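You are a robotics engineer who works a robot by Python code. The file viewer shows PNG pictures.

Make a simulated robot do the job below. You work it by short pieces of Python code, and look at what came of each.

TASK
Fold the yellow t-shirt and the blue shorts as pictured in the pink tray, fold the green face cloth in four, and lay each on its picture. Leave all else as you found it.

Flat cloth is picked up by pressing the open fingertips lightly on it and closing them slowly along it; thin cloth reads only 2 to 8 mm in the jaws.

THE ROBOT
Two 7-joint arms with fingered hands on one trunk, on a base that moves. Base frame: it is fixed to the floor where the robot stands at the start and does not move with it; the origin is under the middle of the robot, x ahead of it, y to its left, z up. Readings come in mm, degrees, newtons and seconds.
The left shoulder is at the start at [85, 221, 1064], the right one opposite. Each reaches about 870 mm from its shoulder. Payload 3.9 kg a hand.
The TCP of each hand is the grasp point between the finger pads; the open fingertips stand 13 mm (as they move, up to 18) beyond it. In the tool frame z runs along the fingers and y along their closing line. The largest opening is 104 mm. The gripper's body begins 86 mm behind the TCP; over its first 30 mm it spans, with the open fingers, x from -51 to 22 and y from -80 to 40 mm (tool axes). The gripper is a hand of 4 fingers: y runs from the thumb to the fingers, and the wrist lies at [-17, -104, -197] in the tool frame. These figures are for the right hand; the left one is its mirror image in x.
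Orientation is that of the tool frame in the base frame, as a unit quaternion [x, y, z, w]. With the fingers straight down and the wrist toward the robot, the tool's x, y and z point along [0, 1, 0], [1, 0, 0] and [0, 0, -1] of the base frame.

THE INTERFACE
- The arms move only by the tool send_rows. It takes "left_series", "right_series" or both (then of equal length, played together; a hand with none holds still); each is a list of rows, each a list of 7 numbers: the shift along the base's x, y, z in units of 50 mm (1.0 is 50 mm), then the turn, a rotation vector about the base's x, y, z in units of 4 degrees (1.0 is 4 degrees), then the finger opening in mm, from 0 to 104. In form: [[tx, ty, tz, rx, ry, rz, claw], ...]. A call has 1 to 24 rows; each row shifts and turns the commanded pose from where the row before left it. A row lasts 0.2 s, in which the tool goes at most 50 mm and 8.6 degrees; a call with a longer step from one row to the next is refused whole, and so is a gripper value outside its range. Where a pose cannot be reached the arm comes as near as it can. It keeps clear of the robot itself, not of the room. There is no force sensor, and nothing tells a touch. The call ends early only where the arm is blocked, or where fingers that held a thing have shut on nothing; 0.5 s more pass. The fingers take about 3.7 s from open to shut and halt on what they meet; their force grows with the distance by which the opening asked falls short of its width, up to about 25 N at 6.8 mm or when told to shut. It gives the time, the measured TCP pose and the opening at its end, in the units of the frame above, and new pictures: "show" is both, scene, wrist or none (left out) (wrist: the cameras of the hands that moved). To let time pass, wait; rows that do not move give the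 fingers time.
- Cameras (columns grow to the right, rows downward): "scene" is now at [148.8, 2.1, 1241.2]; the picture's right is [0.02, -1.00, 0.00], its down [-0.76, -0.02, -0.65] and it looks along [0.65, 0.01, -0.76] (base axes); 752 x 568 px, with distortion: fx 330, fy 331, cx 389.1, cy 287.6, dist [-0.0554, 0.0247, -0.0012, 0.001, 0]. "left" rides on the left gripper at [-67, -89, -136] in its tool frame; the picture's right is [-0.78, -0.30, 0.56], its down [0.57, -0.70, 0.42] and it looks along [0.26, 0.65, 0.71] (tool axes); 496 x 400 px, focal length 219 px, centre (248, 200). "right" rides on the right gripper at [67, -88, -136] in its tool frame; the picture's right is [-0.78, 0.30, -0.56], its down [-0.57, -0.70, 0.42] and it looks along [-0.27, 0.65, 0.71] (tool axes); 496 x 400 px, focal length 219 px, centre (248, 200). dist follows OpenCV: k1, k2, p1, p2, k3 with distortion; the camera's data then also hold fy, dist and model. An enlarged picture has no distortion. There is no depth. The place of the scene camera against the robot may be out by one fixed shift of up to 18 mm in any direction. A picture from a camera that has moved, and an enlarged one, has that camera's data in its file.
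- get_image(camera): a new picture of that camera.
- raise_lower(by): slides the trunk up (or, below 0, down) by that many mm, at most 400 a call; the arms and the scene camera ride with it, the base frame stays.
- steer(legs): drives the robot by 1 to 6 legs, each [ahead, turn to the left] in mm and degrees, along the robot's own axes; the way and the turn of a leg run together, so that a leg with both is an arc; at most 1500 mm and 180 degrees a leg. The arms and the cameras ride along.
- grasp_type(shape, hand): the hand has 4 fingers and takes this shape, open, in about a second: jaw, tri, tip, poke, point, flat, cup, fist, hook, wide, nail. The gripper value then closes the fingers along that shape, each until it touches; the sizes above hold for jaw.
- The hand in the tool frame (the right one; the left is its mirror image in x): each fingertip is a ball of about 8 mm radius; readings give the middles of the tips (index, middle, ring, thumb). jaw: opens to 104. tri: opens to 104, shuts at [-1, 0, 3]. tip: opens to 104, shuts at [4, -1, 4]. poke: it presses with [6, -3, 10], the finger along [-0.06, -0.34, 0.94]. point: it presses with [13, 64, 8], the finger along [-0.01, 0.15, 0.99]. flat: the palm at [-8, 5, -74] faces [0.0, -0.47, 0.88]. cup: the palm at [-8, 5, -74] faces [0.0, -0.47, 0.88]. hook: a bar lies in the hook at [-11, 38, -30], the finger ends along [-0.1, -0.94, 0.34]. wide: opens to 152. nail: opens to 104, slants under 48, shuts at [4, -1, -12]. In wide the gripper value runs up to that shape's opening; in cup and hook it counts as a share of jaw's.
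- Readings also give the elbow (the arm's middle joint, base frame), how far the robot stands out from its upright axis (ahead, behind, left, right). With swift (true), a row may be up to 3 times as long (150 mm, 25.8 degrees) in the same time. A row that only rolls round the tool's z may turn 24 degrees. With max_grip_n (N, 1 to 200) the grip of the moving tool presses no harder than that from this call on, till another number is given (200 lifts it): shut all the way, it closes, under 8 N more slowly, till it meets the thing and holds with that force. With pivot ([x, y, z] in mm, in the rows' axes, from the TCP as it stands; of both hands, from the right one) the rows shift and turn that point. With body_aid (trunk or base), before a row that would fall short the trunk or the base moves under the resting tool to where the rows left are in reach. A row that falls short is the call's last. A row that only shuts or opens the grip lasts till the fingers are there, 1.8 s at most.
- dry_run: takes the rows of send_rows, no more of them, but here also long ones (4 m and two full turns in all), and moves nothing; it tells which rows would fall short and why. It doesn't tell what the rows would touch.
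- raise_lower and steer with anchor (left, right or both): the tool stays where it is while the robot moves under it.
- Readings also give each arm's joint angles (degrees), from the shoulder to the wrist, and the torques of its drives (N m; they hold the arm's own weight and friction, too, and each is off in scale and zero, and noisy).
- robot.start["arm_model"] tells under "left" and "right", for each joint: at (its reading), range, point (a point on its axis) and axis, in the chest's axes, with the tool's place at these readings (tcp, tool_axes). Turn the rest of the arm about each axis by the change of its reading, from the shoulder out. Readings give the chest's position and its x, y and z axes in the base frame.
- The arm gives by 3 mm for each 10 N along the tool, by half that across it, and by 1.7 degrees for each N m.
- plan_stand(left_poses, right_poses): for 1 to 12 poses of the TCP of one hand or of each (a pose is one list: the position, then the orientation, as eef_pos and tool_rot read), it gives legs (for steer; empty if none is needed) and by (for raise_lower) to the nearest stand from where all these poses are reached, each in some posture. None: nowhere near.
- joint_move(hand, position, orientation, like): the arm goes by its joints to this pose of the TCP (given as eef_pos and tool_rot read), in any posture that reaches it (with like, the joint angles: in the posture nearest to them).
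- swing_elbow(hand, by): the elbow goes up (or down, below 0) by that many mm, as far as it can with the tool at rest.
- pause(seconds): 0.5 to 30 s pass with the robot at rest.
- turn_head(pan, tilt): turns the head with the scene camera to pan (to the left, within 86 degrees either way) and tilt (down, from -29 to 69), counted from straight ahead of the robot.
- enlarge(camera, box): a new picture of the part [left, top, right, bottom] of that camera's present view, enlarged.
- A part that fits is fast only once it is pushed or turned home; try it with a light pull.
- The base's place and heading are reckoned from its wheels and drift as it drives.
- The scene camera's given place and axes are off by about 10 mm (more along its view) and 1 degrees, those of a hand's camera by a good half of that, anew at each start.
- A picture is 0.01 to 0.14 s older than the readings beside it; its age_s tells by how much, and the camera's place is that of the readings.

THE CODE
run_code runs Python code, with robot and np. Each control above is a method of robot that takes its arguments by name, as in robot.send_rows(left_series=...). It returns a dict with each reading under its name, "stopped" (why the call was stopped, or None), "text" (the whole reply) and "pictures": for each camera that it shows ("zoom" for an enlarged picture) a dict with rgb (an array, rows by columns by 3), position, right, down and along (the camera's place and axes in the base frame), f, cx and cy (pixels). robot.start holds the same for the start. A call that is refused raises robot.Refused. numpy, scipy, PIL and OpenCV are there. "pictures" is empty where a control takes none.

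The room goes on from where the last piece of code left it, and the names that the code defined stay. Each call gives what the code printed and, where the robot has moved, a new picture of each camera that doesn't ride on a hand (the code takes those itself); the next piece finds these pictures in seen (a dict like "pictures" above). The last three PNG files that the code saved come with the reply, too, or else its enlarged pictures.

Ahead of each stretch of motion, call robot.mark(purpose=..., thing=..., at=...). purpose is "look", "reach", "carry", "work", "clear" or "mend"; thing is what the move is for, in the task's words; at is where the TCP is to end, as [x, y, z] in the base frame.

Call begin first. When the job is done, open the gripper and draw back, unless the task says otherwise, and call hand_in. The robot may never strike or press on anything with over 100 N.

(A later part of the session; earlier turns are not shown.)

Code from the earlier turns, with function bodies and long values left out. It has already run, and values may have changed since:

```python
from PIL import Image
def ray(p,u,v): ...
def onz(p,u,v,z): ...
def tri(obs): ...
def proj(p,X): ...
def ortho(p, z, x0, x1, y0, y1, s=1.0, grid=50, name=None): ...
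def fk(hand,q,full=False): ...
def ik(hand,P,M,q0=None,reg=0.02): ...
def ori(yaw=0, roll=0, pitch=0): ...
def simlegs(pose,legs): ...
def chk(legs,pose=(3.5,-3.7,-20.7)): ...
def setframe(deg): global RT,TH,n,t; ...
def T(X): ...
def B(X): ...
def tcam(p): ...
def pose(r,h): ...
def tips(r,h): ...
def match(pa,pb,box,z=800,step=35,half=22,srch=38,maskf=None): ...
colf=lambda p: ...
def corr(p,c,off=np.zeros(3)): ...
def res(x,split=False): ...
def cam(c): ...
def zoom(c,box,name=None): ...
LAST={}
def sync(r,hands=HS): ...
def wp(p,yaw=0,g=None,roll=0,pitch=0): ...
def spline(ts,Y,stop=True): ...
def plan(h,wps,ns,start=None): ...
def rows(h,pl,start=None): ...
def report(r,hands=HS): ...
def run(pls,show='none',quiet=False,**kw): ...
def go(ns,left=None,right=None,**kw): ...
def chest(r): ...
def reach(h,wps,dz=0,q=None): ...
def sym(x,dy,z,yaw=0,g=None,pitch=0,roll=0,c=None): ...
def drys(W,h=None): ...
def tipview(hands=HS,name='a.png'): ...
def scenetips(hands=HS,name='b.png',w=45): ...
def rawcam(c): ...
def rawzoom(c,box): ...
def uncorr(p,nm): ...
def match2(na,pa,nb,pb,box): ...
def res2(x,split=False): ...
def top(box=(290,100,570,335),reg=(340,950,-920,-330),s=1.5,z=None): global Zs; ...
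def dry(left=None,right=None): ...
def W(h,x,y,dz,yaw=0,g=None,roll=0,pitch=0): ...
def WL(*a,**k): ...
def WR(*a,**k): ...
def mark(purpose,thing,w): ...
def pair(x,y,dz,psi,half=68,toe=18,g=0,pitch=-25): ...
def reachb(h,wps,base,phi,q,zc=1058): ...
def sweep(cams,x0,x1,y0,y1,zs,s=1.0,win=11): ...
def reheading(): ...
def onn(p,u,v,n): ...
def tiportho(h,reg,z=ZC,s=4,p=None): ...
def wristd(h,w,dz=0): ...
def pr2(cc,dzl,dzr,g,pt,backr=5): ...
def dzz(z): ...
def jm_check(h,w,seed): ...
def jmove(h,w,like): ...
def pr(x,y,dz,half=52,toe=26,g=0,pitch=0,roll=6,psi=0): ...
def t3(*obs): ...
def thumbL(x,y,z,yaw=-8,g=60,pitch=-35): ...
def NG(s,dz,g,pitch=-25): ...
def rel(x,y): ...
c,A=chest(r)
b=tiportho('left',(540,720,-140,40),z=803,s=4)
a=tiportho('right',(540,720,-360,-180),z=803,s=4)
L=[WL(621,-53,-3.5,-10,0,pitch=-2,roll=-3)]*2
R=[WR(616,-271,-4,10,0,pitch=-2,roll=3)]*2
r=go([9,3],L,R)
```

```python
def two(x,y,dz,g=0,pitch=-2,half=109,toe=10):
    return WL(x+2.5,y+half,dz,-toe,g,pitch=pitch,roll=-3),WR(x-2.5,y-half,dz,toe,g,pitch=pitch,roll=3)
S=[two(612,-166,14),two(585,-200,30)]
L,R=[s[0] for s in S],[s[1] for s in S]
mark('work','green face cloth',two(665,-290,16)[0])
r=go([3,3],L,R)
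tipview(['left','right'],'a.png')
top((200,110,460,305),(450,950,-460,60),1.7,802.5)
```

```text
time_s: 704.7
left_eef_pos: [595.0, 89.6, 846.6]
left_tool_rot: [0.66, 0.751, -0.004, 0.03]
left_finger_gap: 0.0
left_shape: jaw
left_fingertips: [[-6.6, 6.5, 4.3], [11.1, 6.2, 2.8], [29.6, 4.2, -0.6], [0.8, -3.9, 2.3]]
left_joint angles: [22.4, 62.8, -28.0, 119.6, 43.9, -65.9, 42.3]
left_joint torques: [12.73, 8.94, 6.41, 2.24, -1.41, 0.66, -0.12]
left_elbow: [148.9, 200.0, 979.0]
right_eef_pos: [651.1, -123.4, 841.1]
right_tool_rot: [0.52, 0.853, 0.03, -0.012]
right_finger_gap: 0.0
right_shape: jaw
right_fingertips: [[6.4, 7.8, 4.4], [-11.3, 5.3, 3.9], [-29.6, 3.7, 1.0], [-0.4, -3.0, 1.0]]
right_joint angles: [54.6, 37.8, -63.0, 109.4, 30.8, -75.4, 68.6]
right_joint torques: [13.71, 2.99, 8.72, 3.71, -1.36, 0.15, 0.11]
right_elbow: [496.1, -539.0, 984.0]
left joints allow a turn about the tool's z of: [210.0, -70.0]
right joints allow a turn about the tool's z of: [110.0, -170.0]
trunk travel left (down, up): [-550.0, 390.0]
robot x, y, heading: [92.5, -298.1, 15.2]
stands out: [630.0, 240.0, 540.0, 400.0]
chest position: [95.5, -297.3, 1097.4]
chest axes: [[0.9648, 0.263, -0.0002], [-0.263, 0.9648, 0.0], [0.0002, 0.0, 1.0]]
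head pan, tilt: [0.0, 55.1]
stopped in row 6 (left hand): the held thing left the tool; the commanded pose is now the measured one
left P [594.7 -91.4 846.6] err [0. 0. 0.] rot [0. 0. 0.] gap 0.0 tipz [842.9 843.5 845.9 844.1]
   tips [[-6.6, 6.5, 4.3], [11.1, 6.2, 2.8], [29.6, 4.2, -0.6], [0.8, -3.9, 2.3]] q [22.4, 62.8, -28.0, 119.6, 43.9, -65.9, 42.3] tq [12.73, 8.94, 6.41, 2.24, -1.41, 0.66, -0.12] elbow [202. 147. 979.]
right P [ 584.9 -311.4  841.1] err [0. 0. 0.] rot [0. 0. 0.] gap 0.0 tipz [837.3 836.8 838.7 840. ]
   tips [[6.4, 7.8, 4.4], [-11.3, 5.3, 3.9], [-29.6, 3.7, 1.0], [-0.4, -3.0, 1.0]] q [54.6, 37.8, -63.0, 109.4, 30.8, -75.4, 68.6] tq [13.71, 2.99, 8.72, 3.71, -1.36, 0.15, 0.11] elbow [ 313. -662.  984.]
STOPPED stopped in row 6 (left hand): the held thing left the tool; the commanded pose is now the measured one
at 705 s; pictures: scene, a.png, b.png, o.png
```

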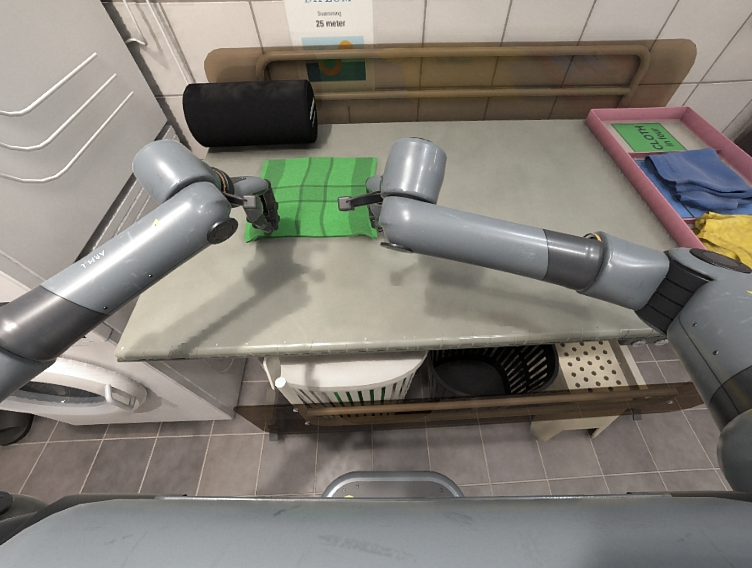

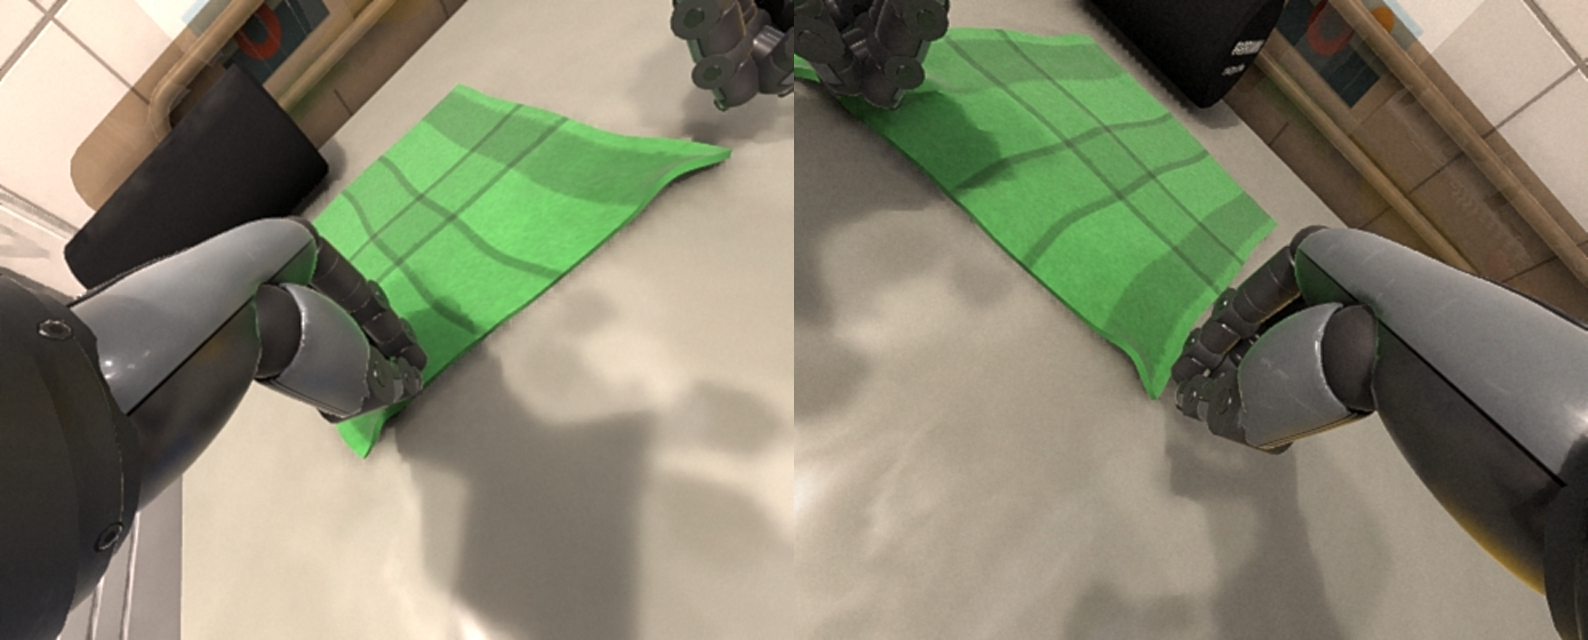

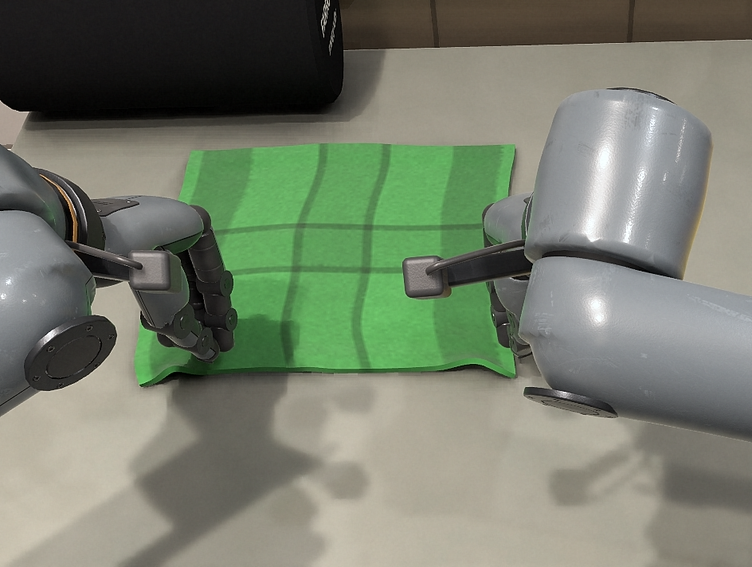

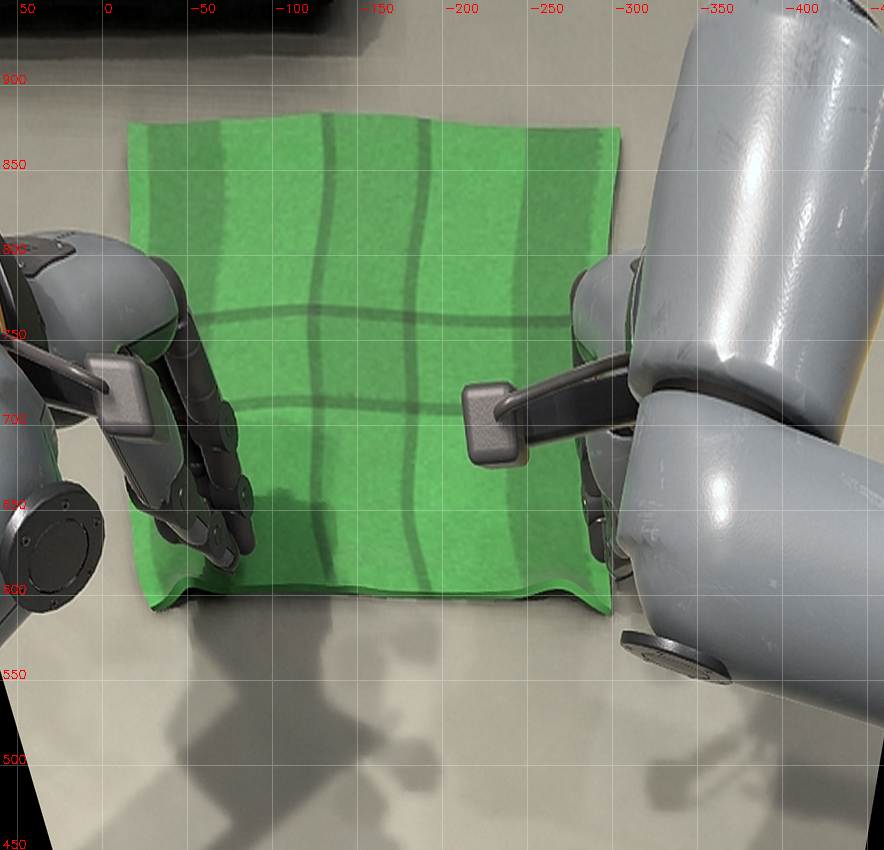

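```python
L=[WL(606,-68,36,-8,30,pitch=-3,roll=-3),WL(617,-54,24,-8,52,pitch=-4,roll=-3)];R=[WR(600,-290,36,8,30,pitch=-3,roll=3),WR(615,-268,24,8,52,pitch=-4,roll=3)]
mark('mend','green face cloth',L[-1])
r=go([4,4],L,R)
tipview(['left','right'],'a.png')
b=tiportho('left',(540,720,-140,40),z=803,s=4)
a=tiportho('right',(540,720,-360,-180),z=803,s=4)
Image.fromarray(np.hstack([b,a])).save('o.png')
z1=zoom('left',(190,160,350,320),'b.png')
```

```text
left P [623.8 -54.6 840. ] err [-0.2 -0.3 -0. ] rot [0.3 0.1 0. ] gap 49.3 tipz [839.  837.8 840.6 834.9]
   tips [[-9.8, 32.8, 3.7], [11.6, 34.6, 4.0], [31.5, 33.1, 0.1], [0.2, -34.5, 2.8]] q [22.3, 62.8, -26.7, 113.0, 44.6, -61.4, 38.9] tq [12.46, 10.21, 6.61, 2.97, -1.58, 0.69, -0.06] elbow [202. 147. 980.]
right P [ 617.2 -270.3  835.4] err [-0.2  0.3  0.4] rot [-0.1  0.3  0.1] gap 50.0 tipz [833.4 833.3 835.7 829.8]
   tips [[10.6, 33.2, 4.7], [-11.1, 34.3, 3.8], [-31.9, 33.8, 0.3], [-0.2, -33.9, 3.4]] q [58.6, 28.6, -65.1, 97.7, 28.0, -74.1, 70.5] tq [14.59, 3.18, 8.27, 4.49, -1.59, 0.23, 0.22] elbow [ 333. -615.  983.]
at 707 s; pictures: scene, a.png, o.png, b.png
```

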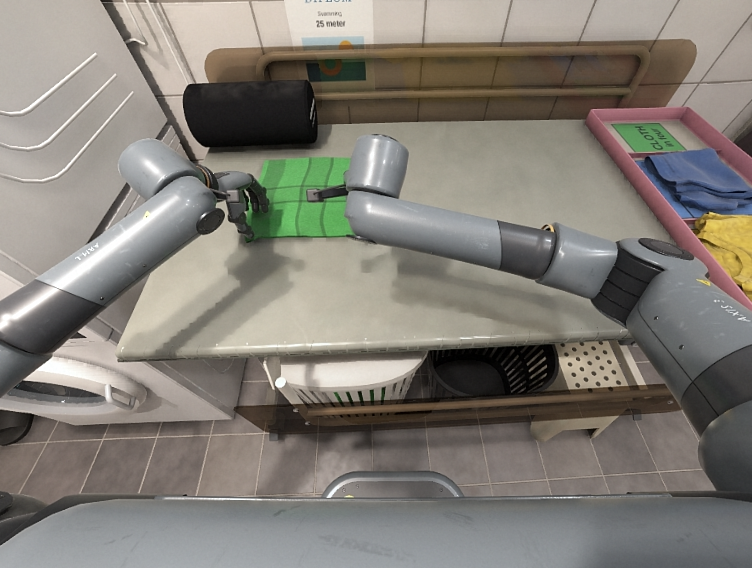

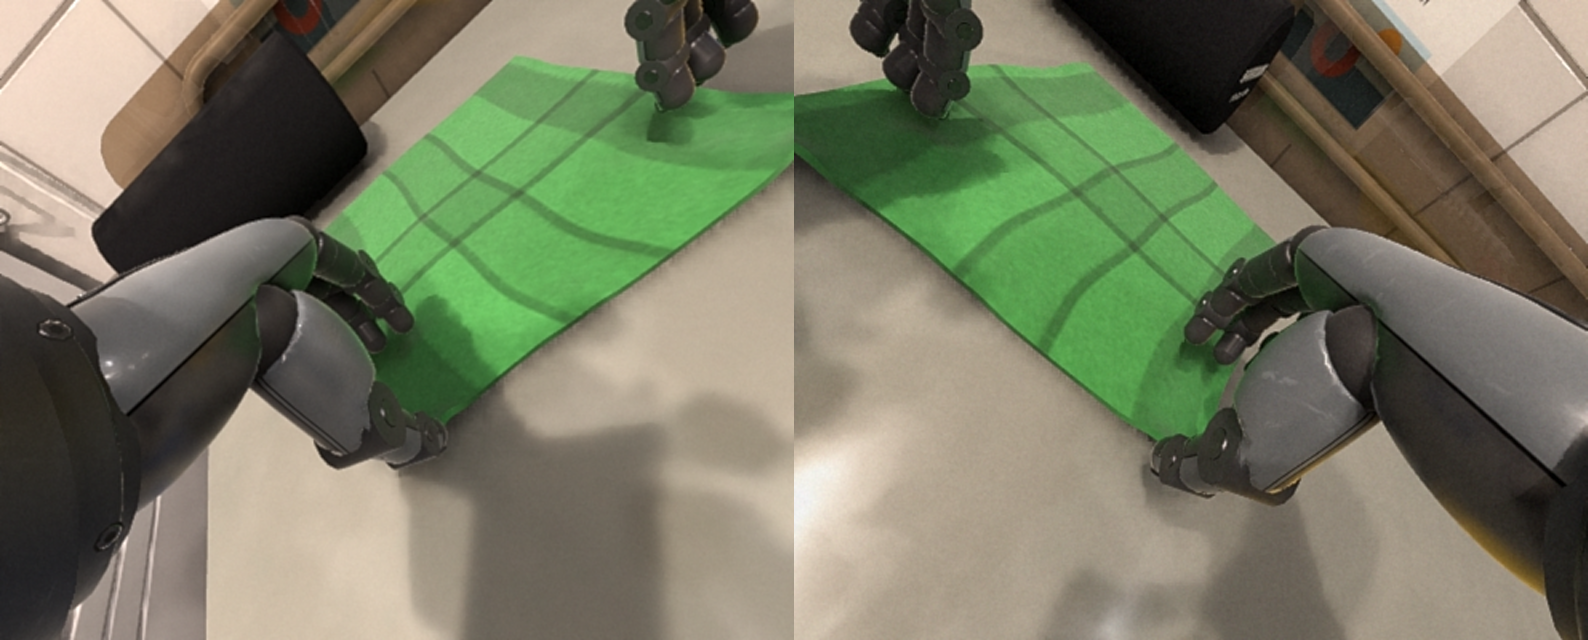

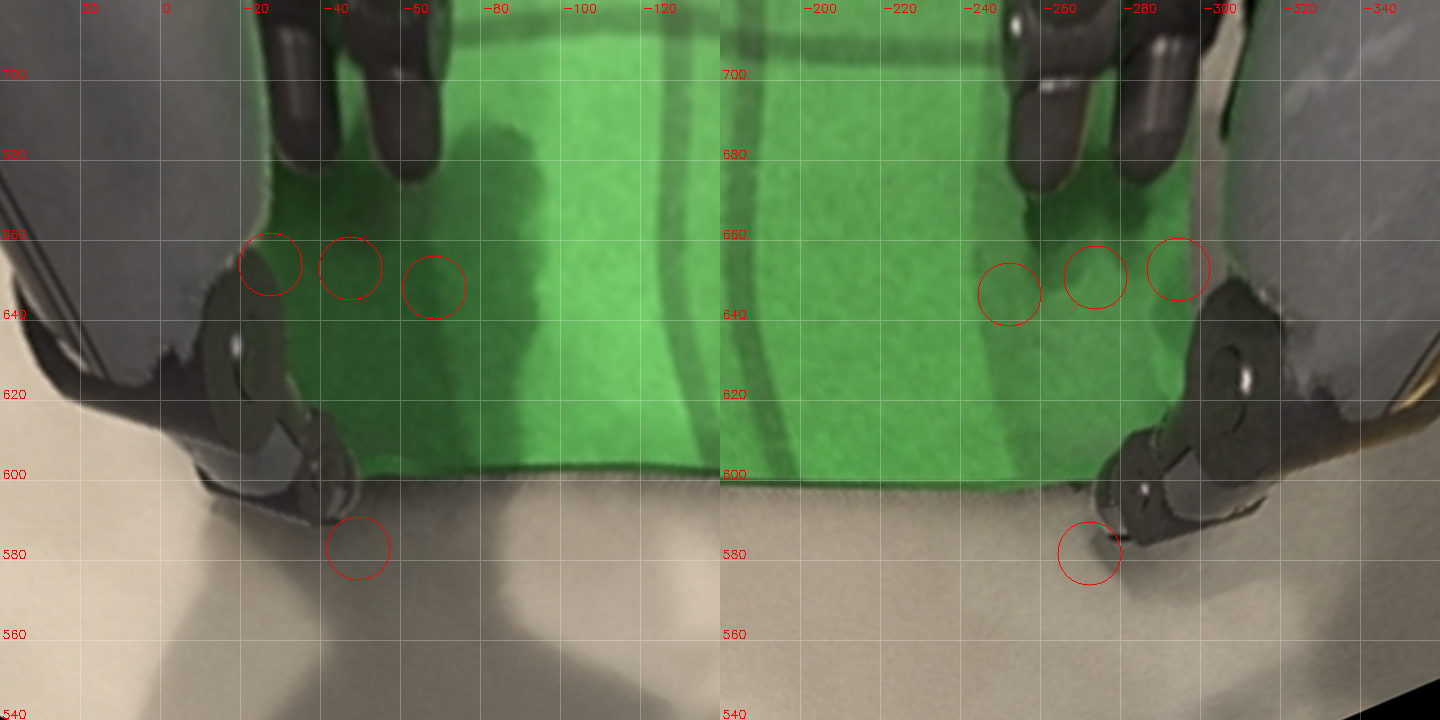

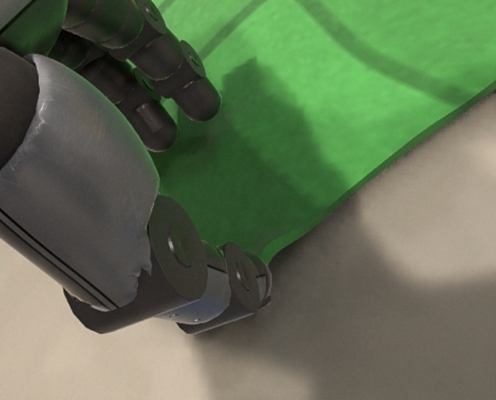

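```python
L=[WL(620,-54,10,-8,52,pitch=-4,roll=-3),WL(620,-54,0.5,-8,52,pitch=-4,roll=-3)];R=[WR(617,-268,8,8,52,pitch=-4,roll=3),WR(617,-268,-2.5,8,52,pitch=-4,roll=3)]
r=go([2,2],L,R)
L=[WL(626,-55,-0.5,-8,18,pitch=-4,roll=-3)];R=[WR(623,-267,-4,8,18,pitch=-4,roll=3)]
r=go([8],L,R)
tipview(['left','right'],'a.png')
Zs=zoom('scene',(215,180,305,250),'b.png')
z1=zoom('right',(190,160,350,320),'o.png')
```

```text
left P [627.1 -54.  818.5] err [0.1 0.2 2. ] rot [ 0.2 -0.4  0. ] gap 51.7 tipz [817.8 816.6 819.8 813.2]
   tips [[-9.8, 32.8, 3.7], [11.6, 34.6, 4.0], [32.6, 33.6, -0.4], [0.3, -34.3, 2.7]] q [21.3, 61.0, -28.2, 110.9, 41.9, -58.7, 38.6] tq [11.39, 8.78, 5.0, 2.06, -1.08, 0.45, -0.12] elbow [201. 143. 970.]
right P [ 619.4 -270.6  810.1] err [ 0.  -0.1  1.6] rot [0.  0.1 0.1] gap 50.5 tipz [808.8 808.1 810.4 804.4]
   tips [[10.3, 34.0, 4.2], [-11.1, 34.3, 3.8], [-31.9, 33.8, 0.3], [-0.2, -33.9, 3.4]] q [56.9, 27.6, -66.6, 95.1, 25.7, -71.3, 70.9] tq [13.6, 1.29, 7.21, 3.74, -1.01, 0.19, 0.1] elbow [ 328. -612.  973.]
left P [633.4 -55.5 816.9] err [ 0.4 -0.2  1.4] rot [ 0.2 -0.4  0. ] gap 17.1 tipz [815.  813.9 816.3 816.4]
   tips [[-7.5, 13.1, 3.3], [10.9, 15.6, 3.7], [30.5, 12.2, 0.0], [-0.3, -8.2, -0.1]] q [22.4, 60.2, -28.9, 109.5, 41.7, -58.6, 38.2] tq [11.45, 9.89, 5.14, 2.61, -1.13, 0.13, -0.14] elbow [205. 139. 968.]
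right P [ 624.6 -270.3  808.5] err [-0.8 -0.7  1.5] rot [-0.1 -0.2  0.1] gap 18.9 tipz [807.7 806.  807.8 808.2]
   tips [[7.4, 13.6, 2.2], [-10.9, 16.9, 3.2], [-31.0, 14.9, 0.2], [1.5, -5.4, 0.0]] q [57.1, 27.2, -66.6, 93.9, 25.6, -70.5, 70.6] tq [13.8, 2.45, 7.17, 4.01, -0.89, -0.1, 0.11] elbow [ 328. -610.  973.]
at 711 s; pictures: scene, a.png, b.png, o.png
```

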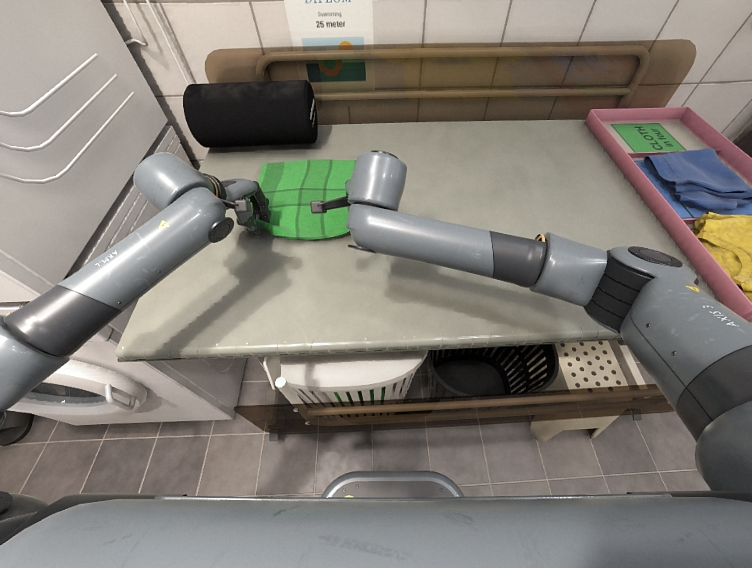

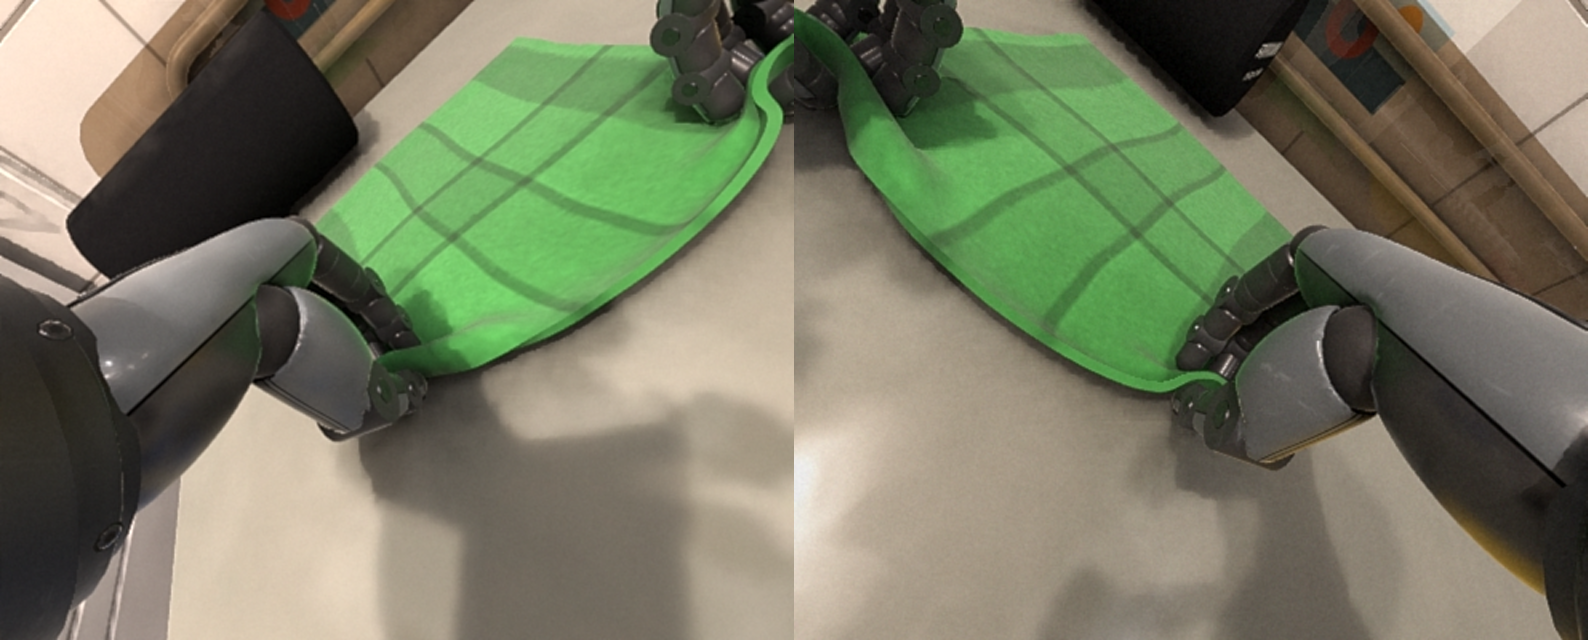

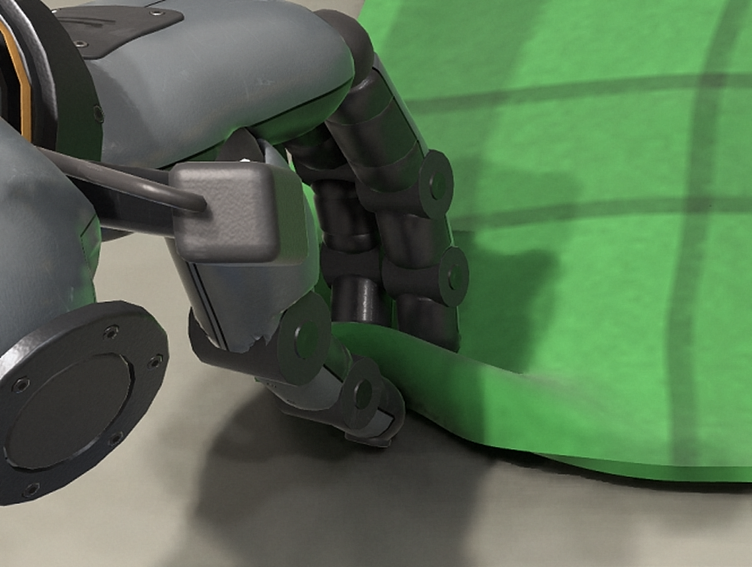

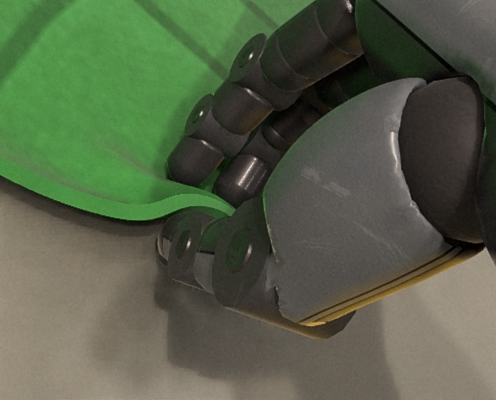

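```python
L=[WL(628,-55,-1.5,-8,0,pitch=-3,roll=-3)]*2;R=[WR(625,-267,-4,8,0,pitch=-3,roll=3)]*2
r=go([4,3],L,R)
def two(x,y,dz,g=0,pitch=-3,half=106,toe=8):
    return WL(x+1.5,y+half,dz,-toe,g,pitch=pitch,roll=-3),WR(x-1.5,y-half,dz,toe,g,pitch=pitch,roll=3)
S=[two(622,-164,14),two(595,-195,30)]
L,R=[s[0] for s in S],[s[1] for s in S]
mark('work','green face cloth',two(665,-290,16)[0])
r=go([3,3],L,R)
tipview(['left','right'],'a.png')
top((200,110,460,305),(450,950,-460,60),1.7,802.5)
```

```text
left P [634.4 -56.  817.5] err [-0.5 -0.8  3. ] rot [ 0.2 -0.4  0.1] gap 7.8 tipz [814.9 814.4 817.2 816.3]
   tips [[-7.4, 12.3, 3.7], [11.1, 13.2, 3.4], [29.7, 8.5, -0.6], [-0.1, -5.6, 0.9]] q [23.6, 59.9, -29.3, 108.7, 42.9, -59.6, 37.6] tq [10.83, 9.83, 4.83, 2.2, -0.76, -0.03, -0.08] elbow [210. 138. 969.]
right P [ 626.5 -269.6  809. ] err [-0.9 -0.   2. ] rot [ 0.1 -0.3  0.2] gap 11.1 tipz [806.8 806.2 809.2 808.8]
   tips [[8.4, 12.3, 3.4], [-10.5, 15.3, 3.1], [-29.9, 10.2, -1.2], [0.7, -5.4, -0.1]] q [57.5, 26.8, -66.3, 92.9, 26.9, -70.4, 69.7] tq [13.32, 2.14, 6.57, 3.46, -0.72, 0.0, 0.11] elbow [ 330. -608.  974.]
left P [603.5 -89.6 846.3] err [ 0.1 -0.4  0.3] rot [ 0.2 -0.3  0.1] gap 7.7 tipz [843.6 843.1 845.9 845.1]
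   tips [[-8.2, 10.3, 3.7], [11.1, 13.2, 3.4], [29.7, 8.5, -0.6], [-0.1, -5.6, 0.9]] q [22.5, 61.1, -28.1, 118.3, 40.9, -66.0, 43.9] tq [12.81, 10.3, 6.29, 2.14, -1.49, 0.44, -0.16] elbow [204. 142. 973.]
right P [ 595.6 -303.8  840.8] err [-0.3 -0.2 -0.2] rot [ 0.1 -0.2  0. ] gap 8.3 tipz [837.6 836.7 840.1 839.4]
   tips [[7.4, 12.3, 4.3], [-11.0, 14.0, 4.3], [-30.2, 8.7, -0.5], [-0.1, -5.9, 1.1]] q [55.1, 35.3, -63.2, 106.5, 28.6, -75.8, 70.2] tq [14.66, 2.69, 8.47, 3.87, -1.38, 0.09, 0.08] elbow [ 317. -651.  981.]
at 715 s; pictures: scene, a.png, b.png, o.png
```

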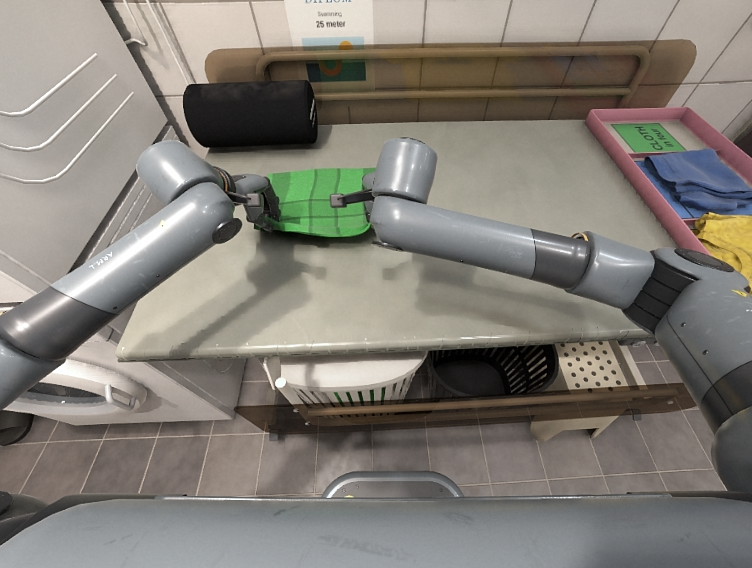

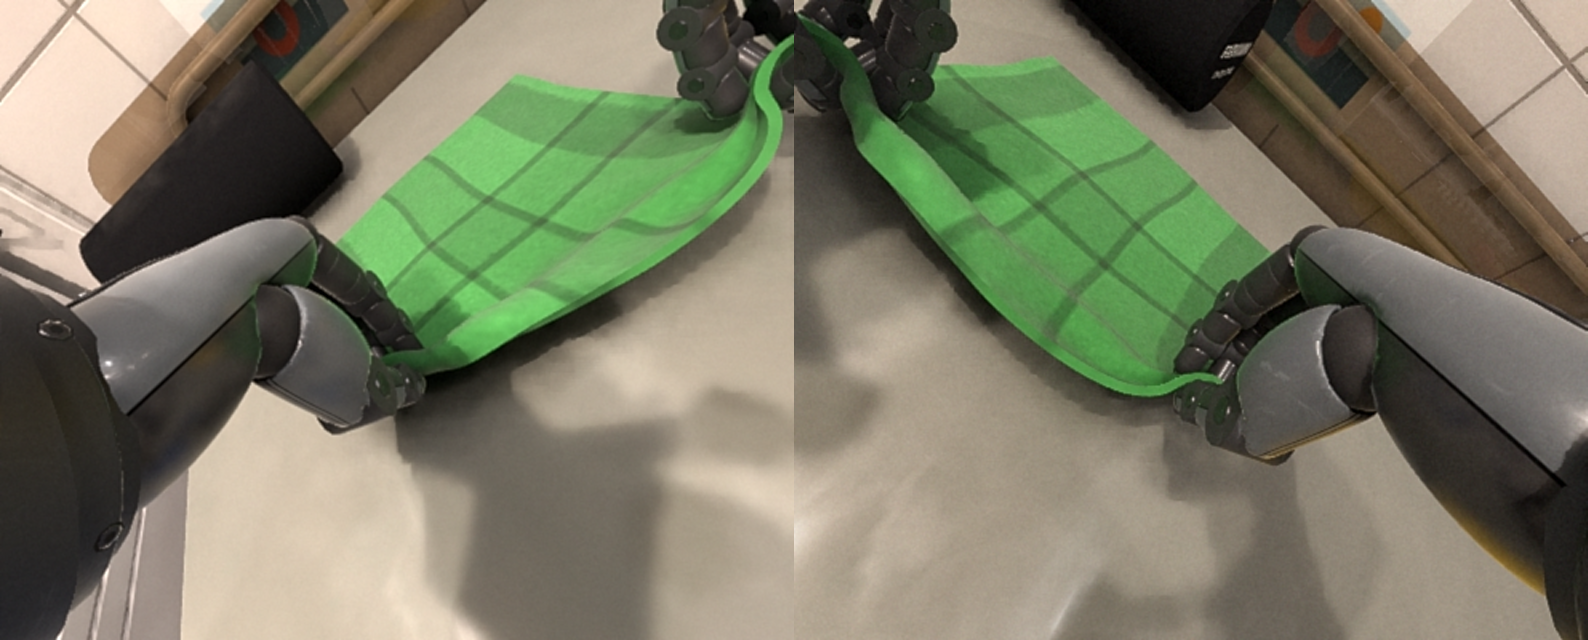

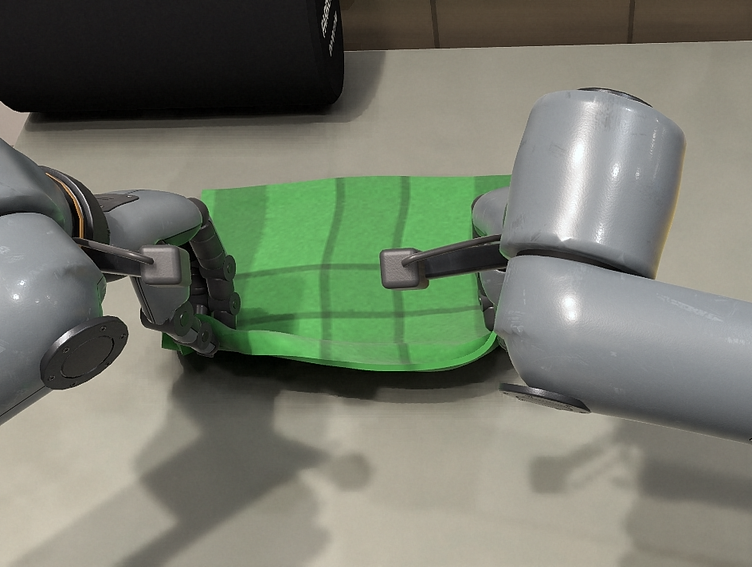

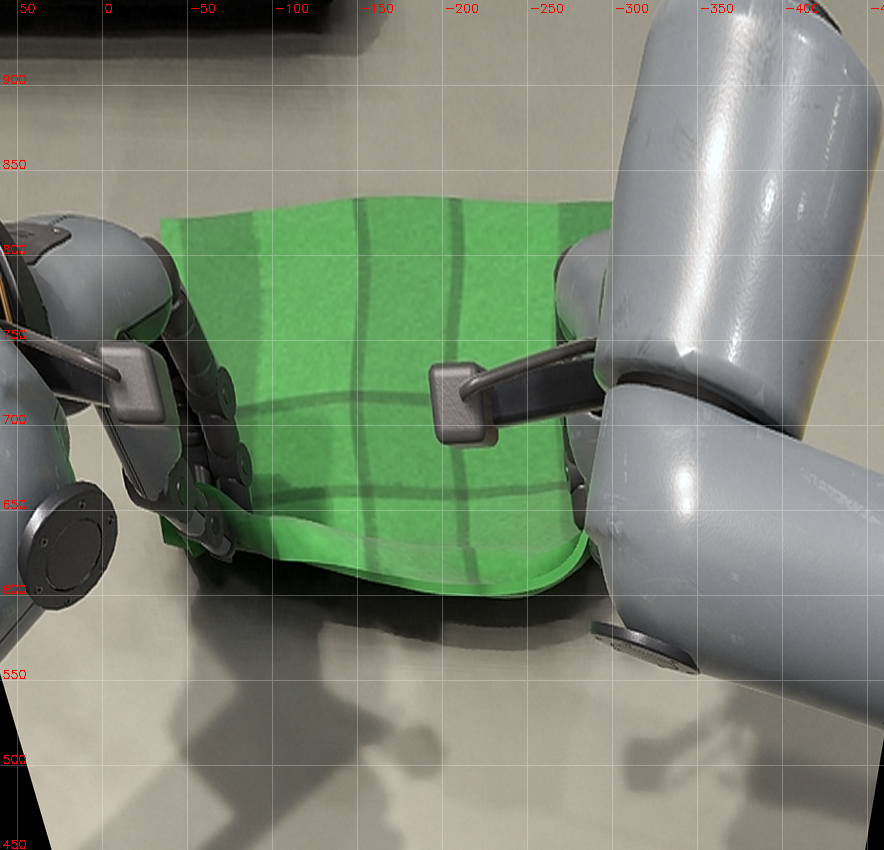

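```python
S=[two(552,-250,34),two(510,-282,42,pitch=0),two(484,-288,60,pitch=3),two(494,-288,92,pitch=2),two(545,-288,104,pitch=-3),two(600,-288,86,pitch=-8)]
L,R=[s[0] for s in S],[s[1] for s in S]
if dry(L,R):
    r=go([4,3,3,3,3,3],L,R)
tipview(['left','right'],'a.png')
top((250,130,510,325),(420,860,-540,-40),1.8,802.5)
```

```text
every row is in reach
left P [ 608.5 -182.5  902.1] err [-0.  -0.2  0.1] rot [-0.2  0.1 -0.3] gap 7.6 tipz [901.2 900.  902.2 900.4]
   tips [[-7.6, 12.4, 3.1], [11.1, 13.2, 3.4], [29.7, 8.5, -0.6], [-0.1, -5.6, 0.9]] q [33.8, 52.3, -34.7, 121.3, 32.5, -75.8, 52.8] tq [13.14, 6.89, 5.77, 3.1, -1.83, 0.63, -0.07] elbow [256. 104. 964.]
right P [ 601.5 -396.9  896.9] err [ 0.6 -0.3 -0.1] rot [-0.2 -0.1  0.1] gap 7.8 tipz [895.2 894.1 896.8 895.2]
   tips [[8.2, 12.6, 3.9], [-11.0, 14.0, 4.3], [-29.4, 7.4, -0.3], [1.0, -5.5, 1.0]] q [50.3, 51.3, -54.0, 118.2, 32.7, -72.9, 64.7] tq [13.36, 5.33, 8.52, 3.34, -1.6, 0.31, 0.2] elbow [ 280. -723. 1006.]
at 719 s; pictures: scene, a.png, b.png, o.png
```

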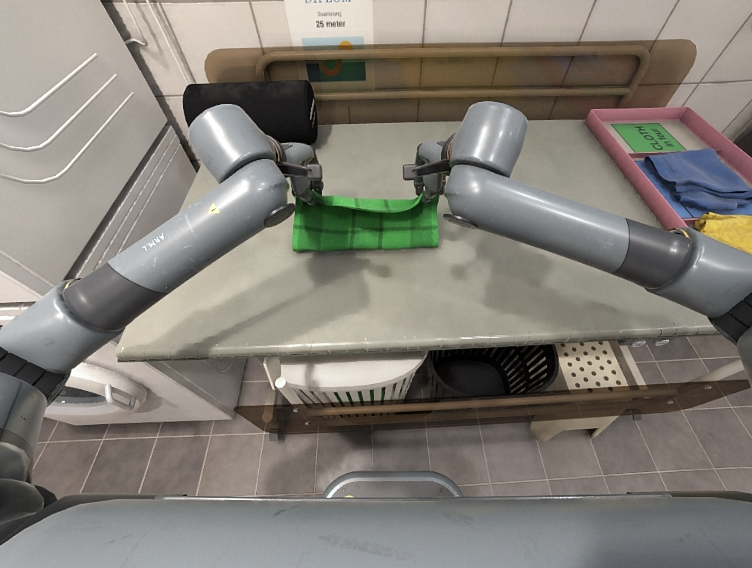

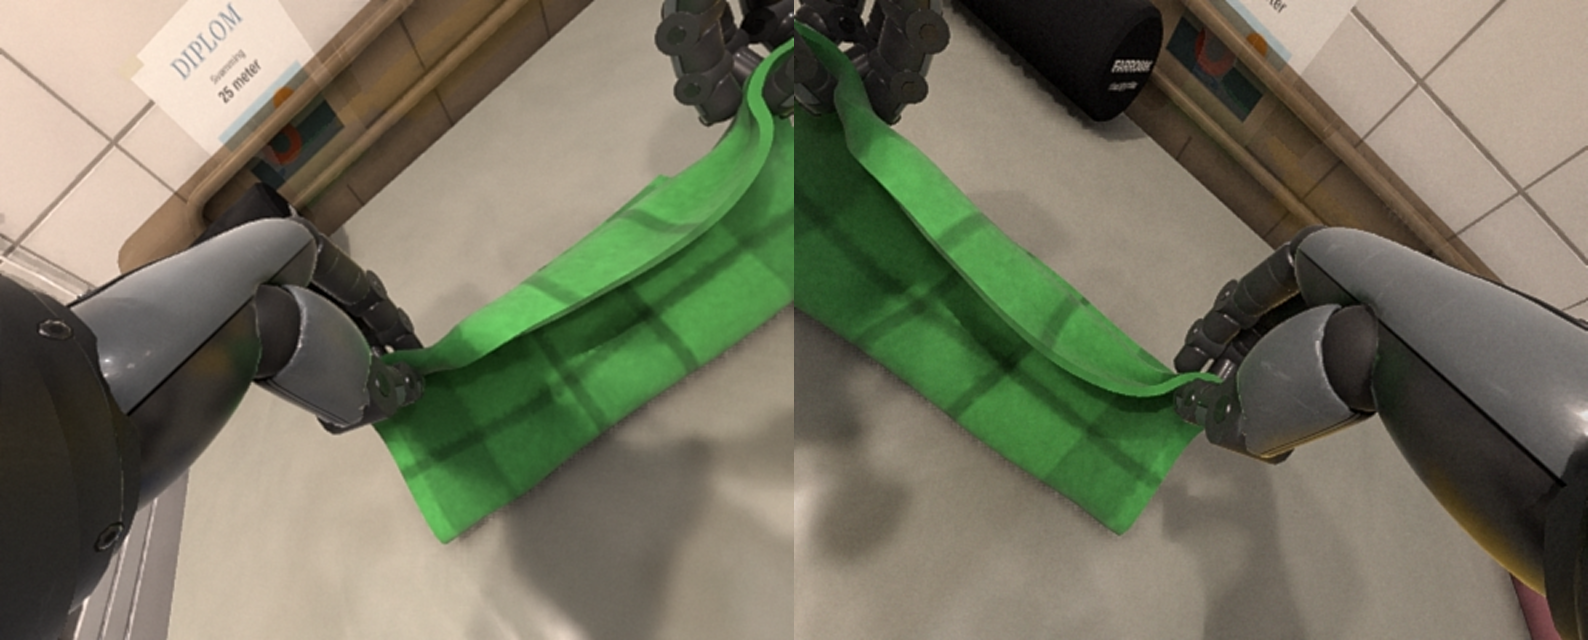

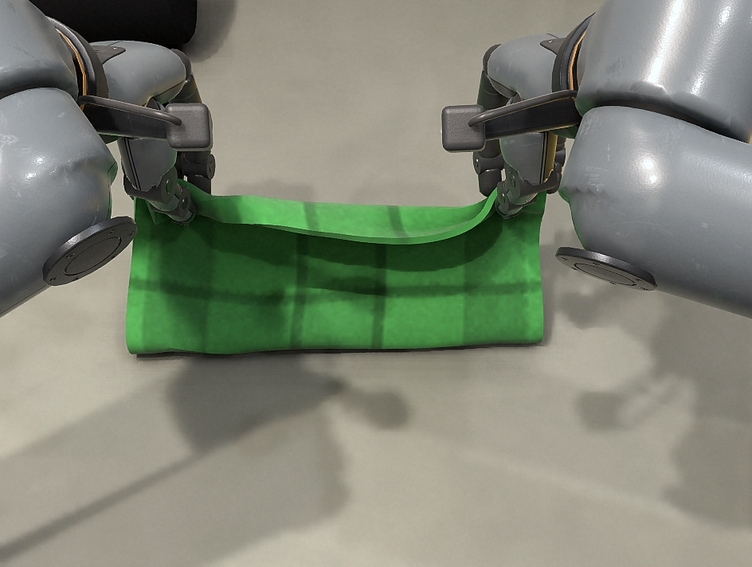

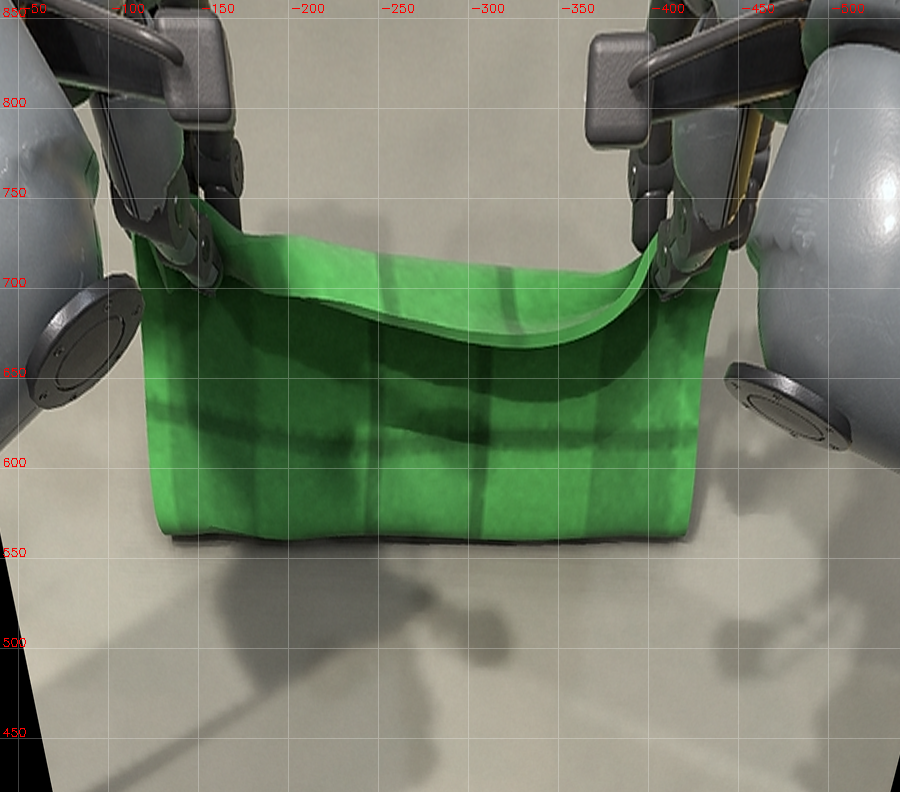

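```python
pl,pr_=LAST['left'],LAST['right']
print(onz(pl,663/1.6,177/1.6,803),onz(pl,545/1.6,266/1.6,803),onz(pr_,(1045-794)/1.6,263/1.6,803),onz(pr_,(1090-794)/1.6,303/1.6,803))
b=tiportho('left',(520,800,-470,-110),z=803,s=2)
a=tiportho('right',(520,800,-470,-110),z=803,s=2)
Image.fromarray(np.hstack([b,a])).save('o.png')
S=[two(630,-288,62,pitch=10),two(648,-288,36,pitch=28)]
L,R=[s[0] for s in S],[s[1] for s in S]
S2=[two(690,-288,34,g=28,pitch=30)]
dry(L+[S2[0][0]],R+[S2[0][1]]);reach('left',L+[S2[0][0]]);reach('right',R+[S2[0][1]])
```

```text
[ 685.42 -419.65  803.  ] [ 689.31 -307.79  803.  ] [ 691.79 -262.85  803.  ] [ 688.61 -311.83  803.  ]
every row is in reach
left [ 638. -182.  878.] q [ 46.  45. -37. 102.  49. -86.  43.] err 0 0.0 elbow [309.  59. 981.]
left [ 656. -182.  852.] q [ 58.  35. -40.  76.  59. -94.  33.] err 0 0.0 elbow [ 352.    1. 1004.]
left [ 698. -182.  850.] q [ 68.  28. -43.  53.  61. -91.  24.] err 0 0.0 elbow [ 376.  -49. 1036.]
right [ 631. -397.  873.] q [ 59.  42. -53.  98.  53. -80.  52.] err 0 0.0 elbow [ 320. -676. 1018.]
right [ 649. -397.  847.] q [ 68.  30. -54.  71.  66. -88.  38.] err 0 0.0 elbow [ 354. -608. 1033.]
right [ 691. -397.  845.] q [ 77.  19. -55.  44.  69. -85.  27.] err 0 0.0 elbow [ 371. -542. 1061.]
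at 719 s; pictures: scene, o.png
```

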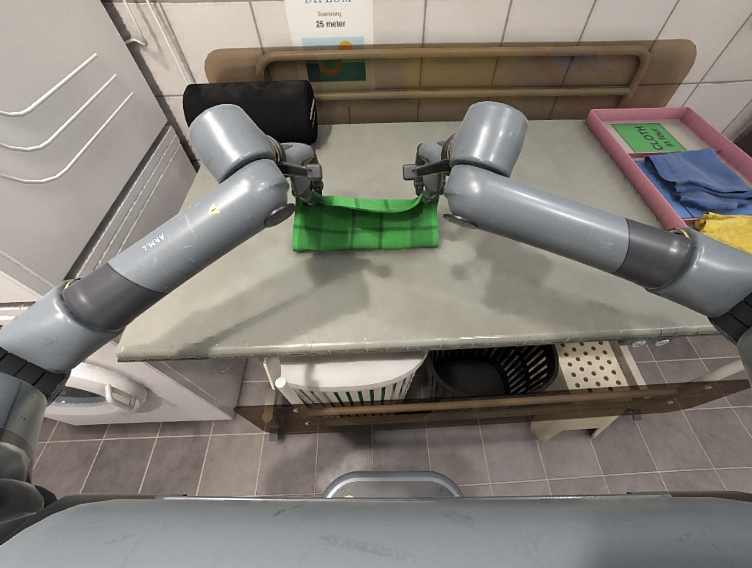

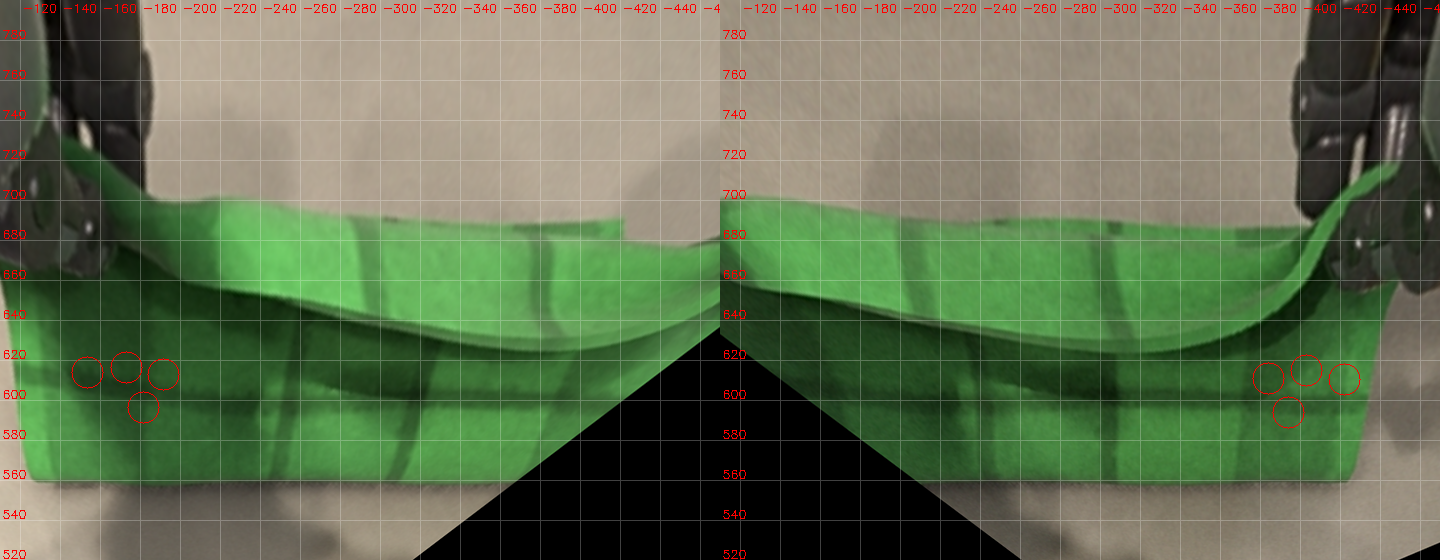

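```python
S=[two(626,-283,60,pitch=12),two(642,-278,30,pitch=32)]
L,R=[s[0] for s in S],[s[1] for s in S]
if dry(L,R):
    mark('work','green face cloth',L[-1])
    r=go([4,5],L,R)
tipview(['left','right'],'a.png')
top((260,150,480,315),(480,800,-480,-80),2.2,808)
```

```text
every row is in reach
left P [ 649.9 -172.6  846.1] err [-0.6 -0.3  0.1] rot [-0.2  0.  -0.2] gap 6.9 tipz [838.1 836.7 840.4 848.3]
   tips [[-8.5, 11.0, 3.2], [12.0, 12.2, 2.7], [29.7, 8.5, -0.6], [-0.1, -5.6, 0.9]] q [59.5, 35.8, -42.0, 73.2, 63.2, -95.6, 31.9] tq [19.64, 7.19, 5.36, 3.15, -1.19, 0.22, -0.08] elbow [ 355.    3. 1012.]
right P [ 642.8 -386.3  840.9] err [-0.1  0.3 -0.1] rot [-0.2 -0.3 -0.2] gap 7.8 tipz [833.7 831.4 835.9 843. ]
   tips [[8.1, 10.3, 2.6], [-11.4, 11.8, 3.3], [-29.4, 7.4, -0.3], [0.1, -7.2, 2.0]] q [70.7, 27.7, -57.0, 66.7, 70.6, -88.7, 38.3] tq [17.84, 6.72, 6.91, 3.36, -1.01, 0.07, 0.13] elbow [ 360. -595. 1043.]
at 722 s; pictures: scene, a.png, b.png, o.png
```

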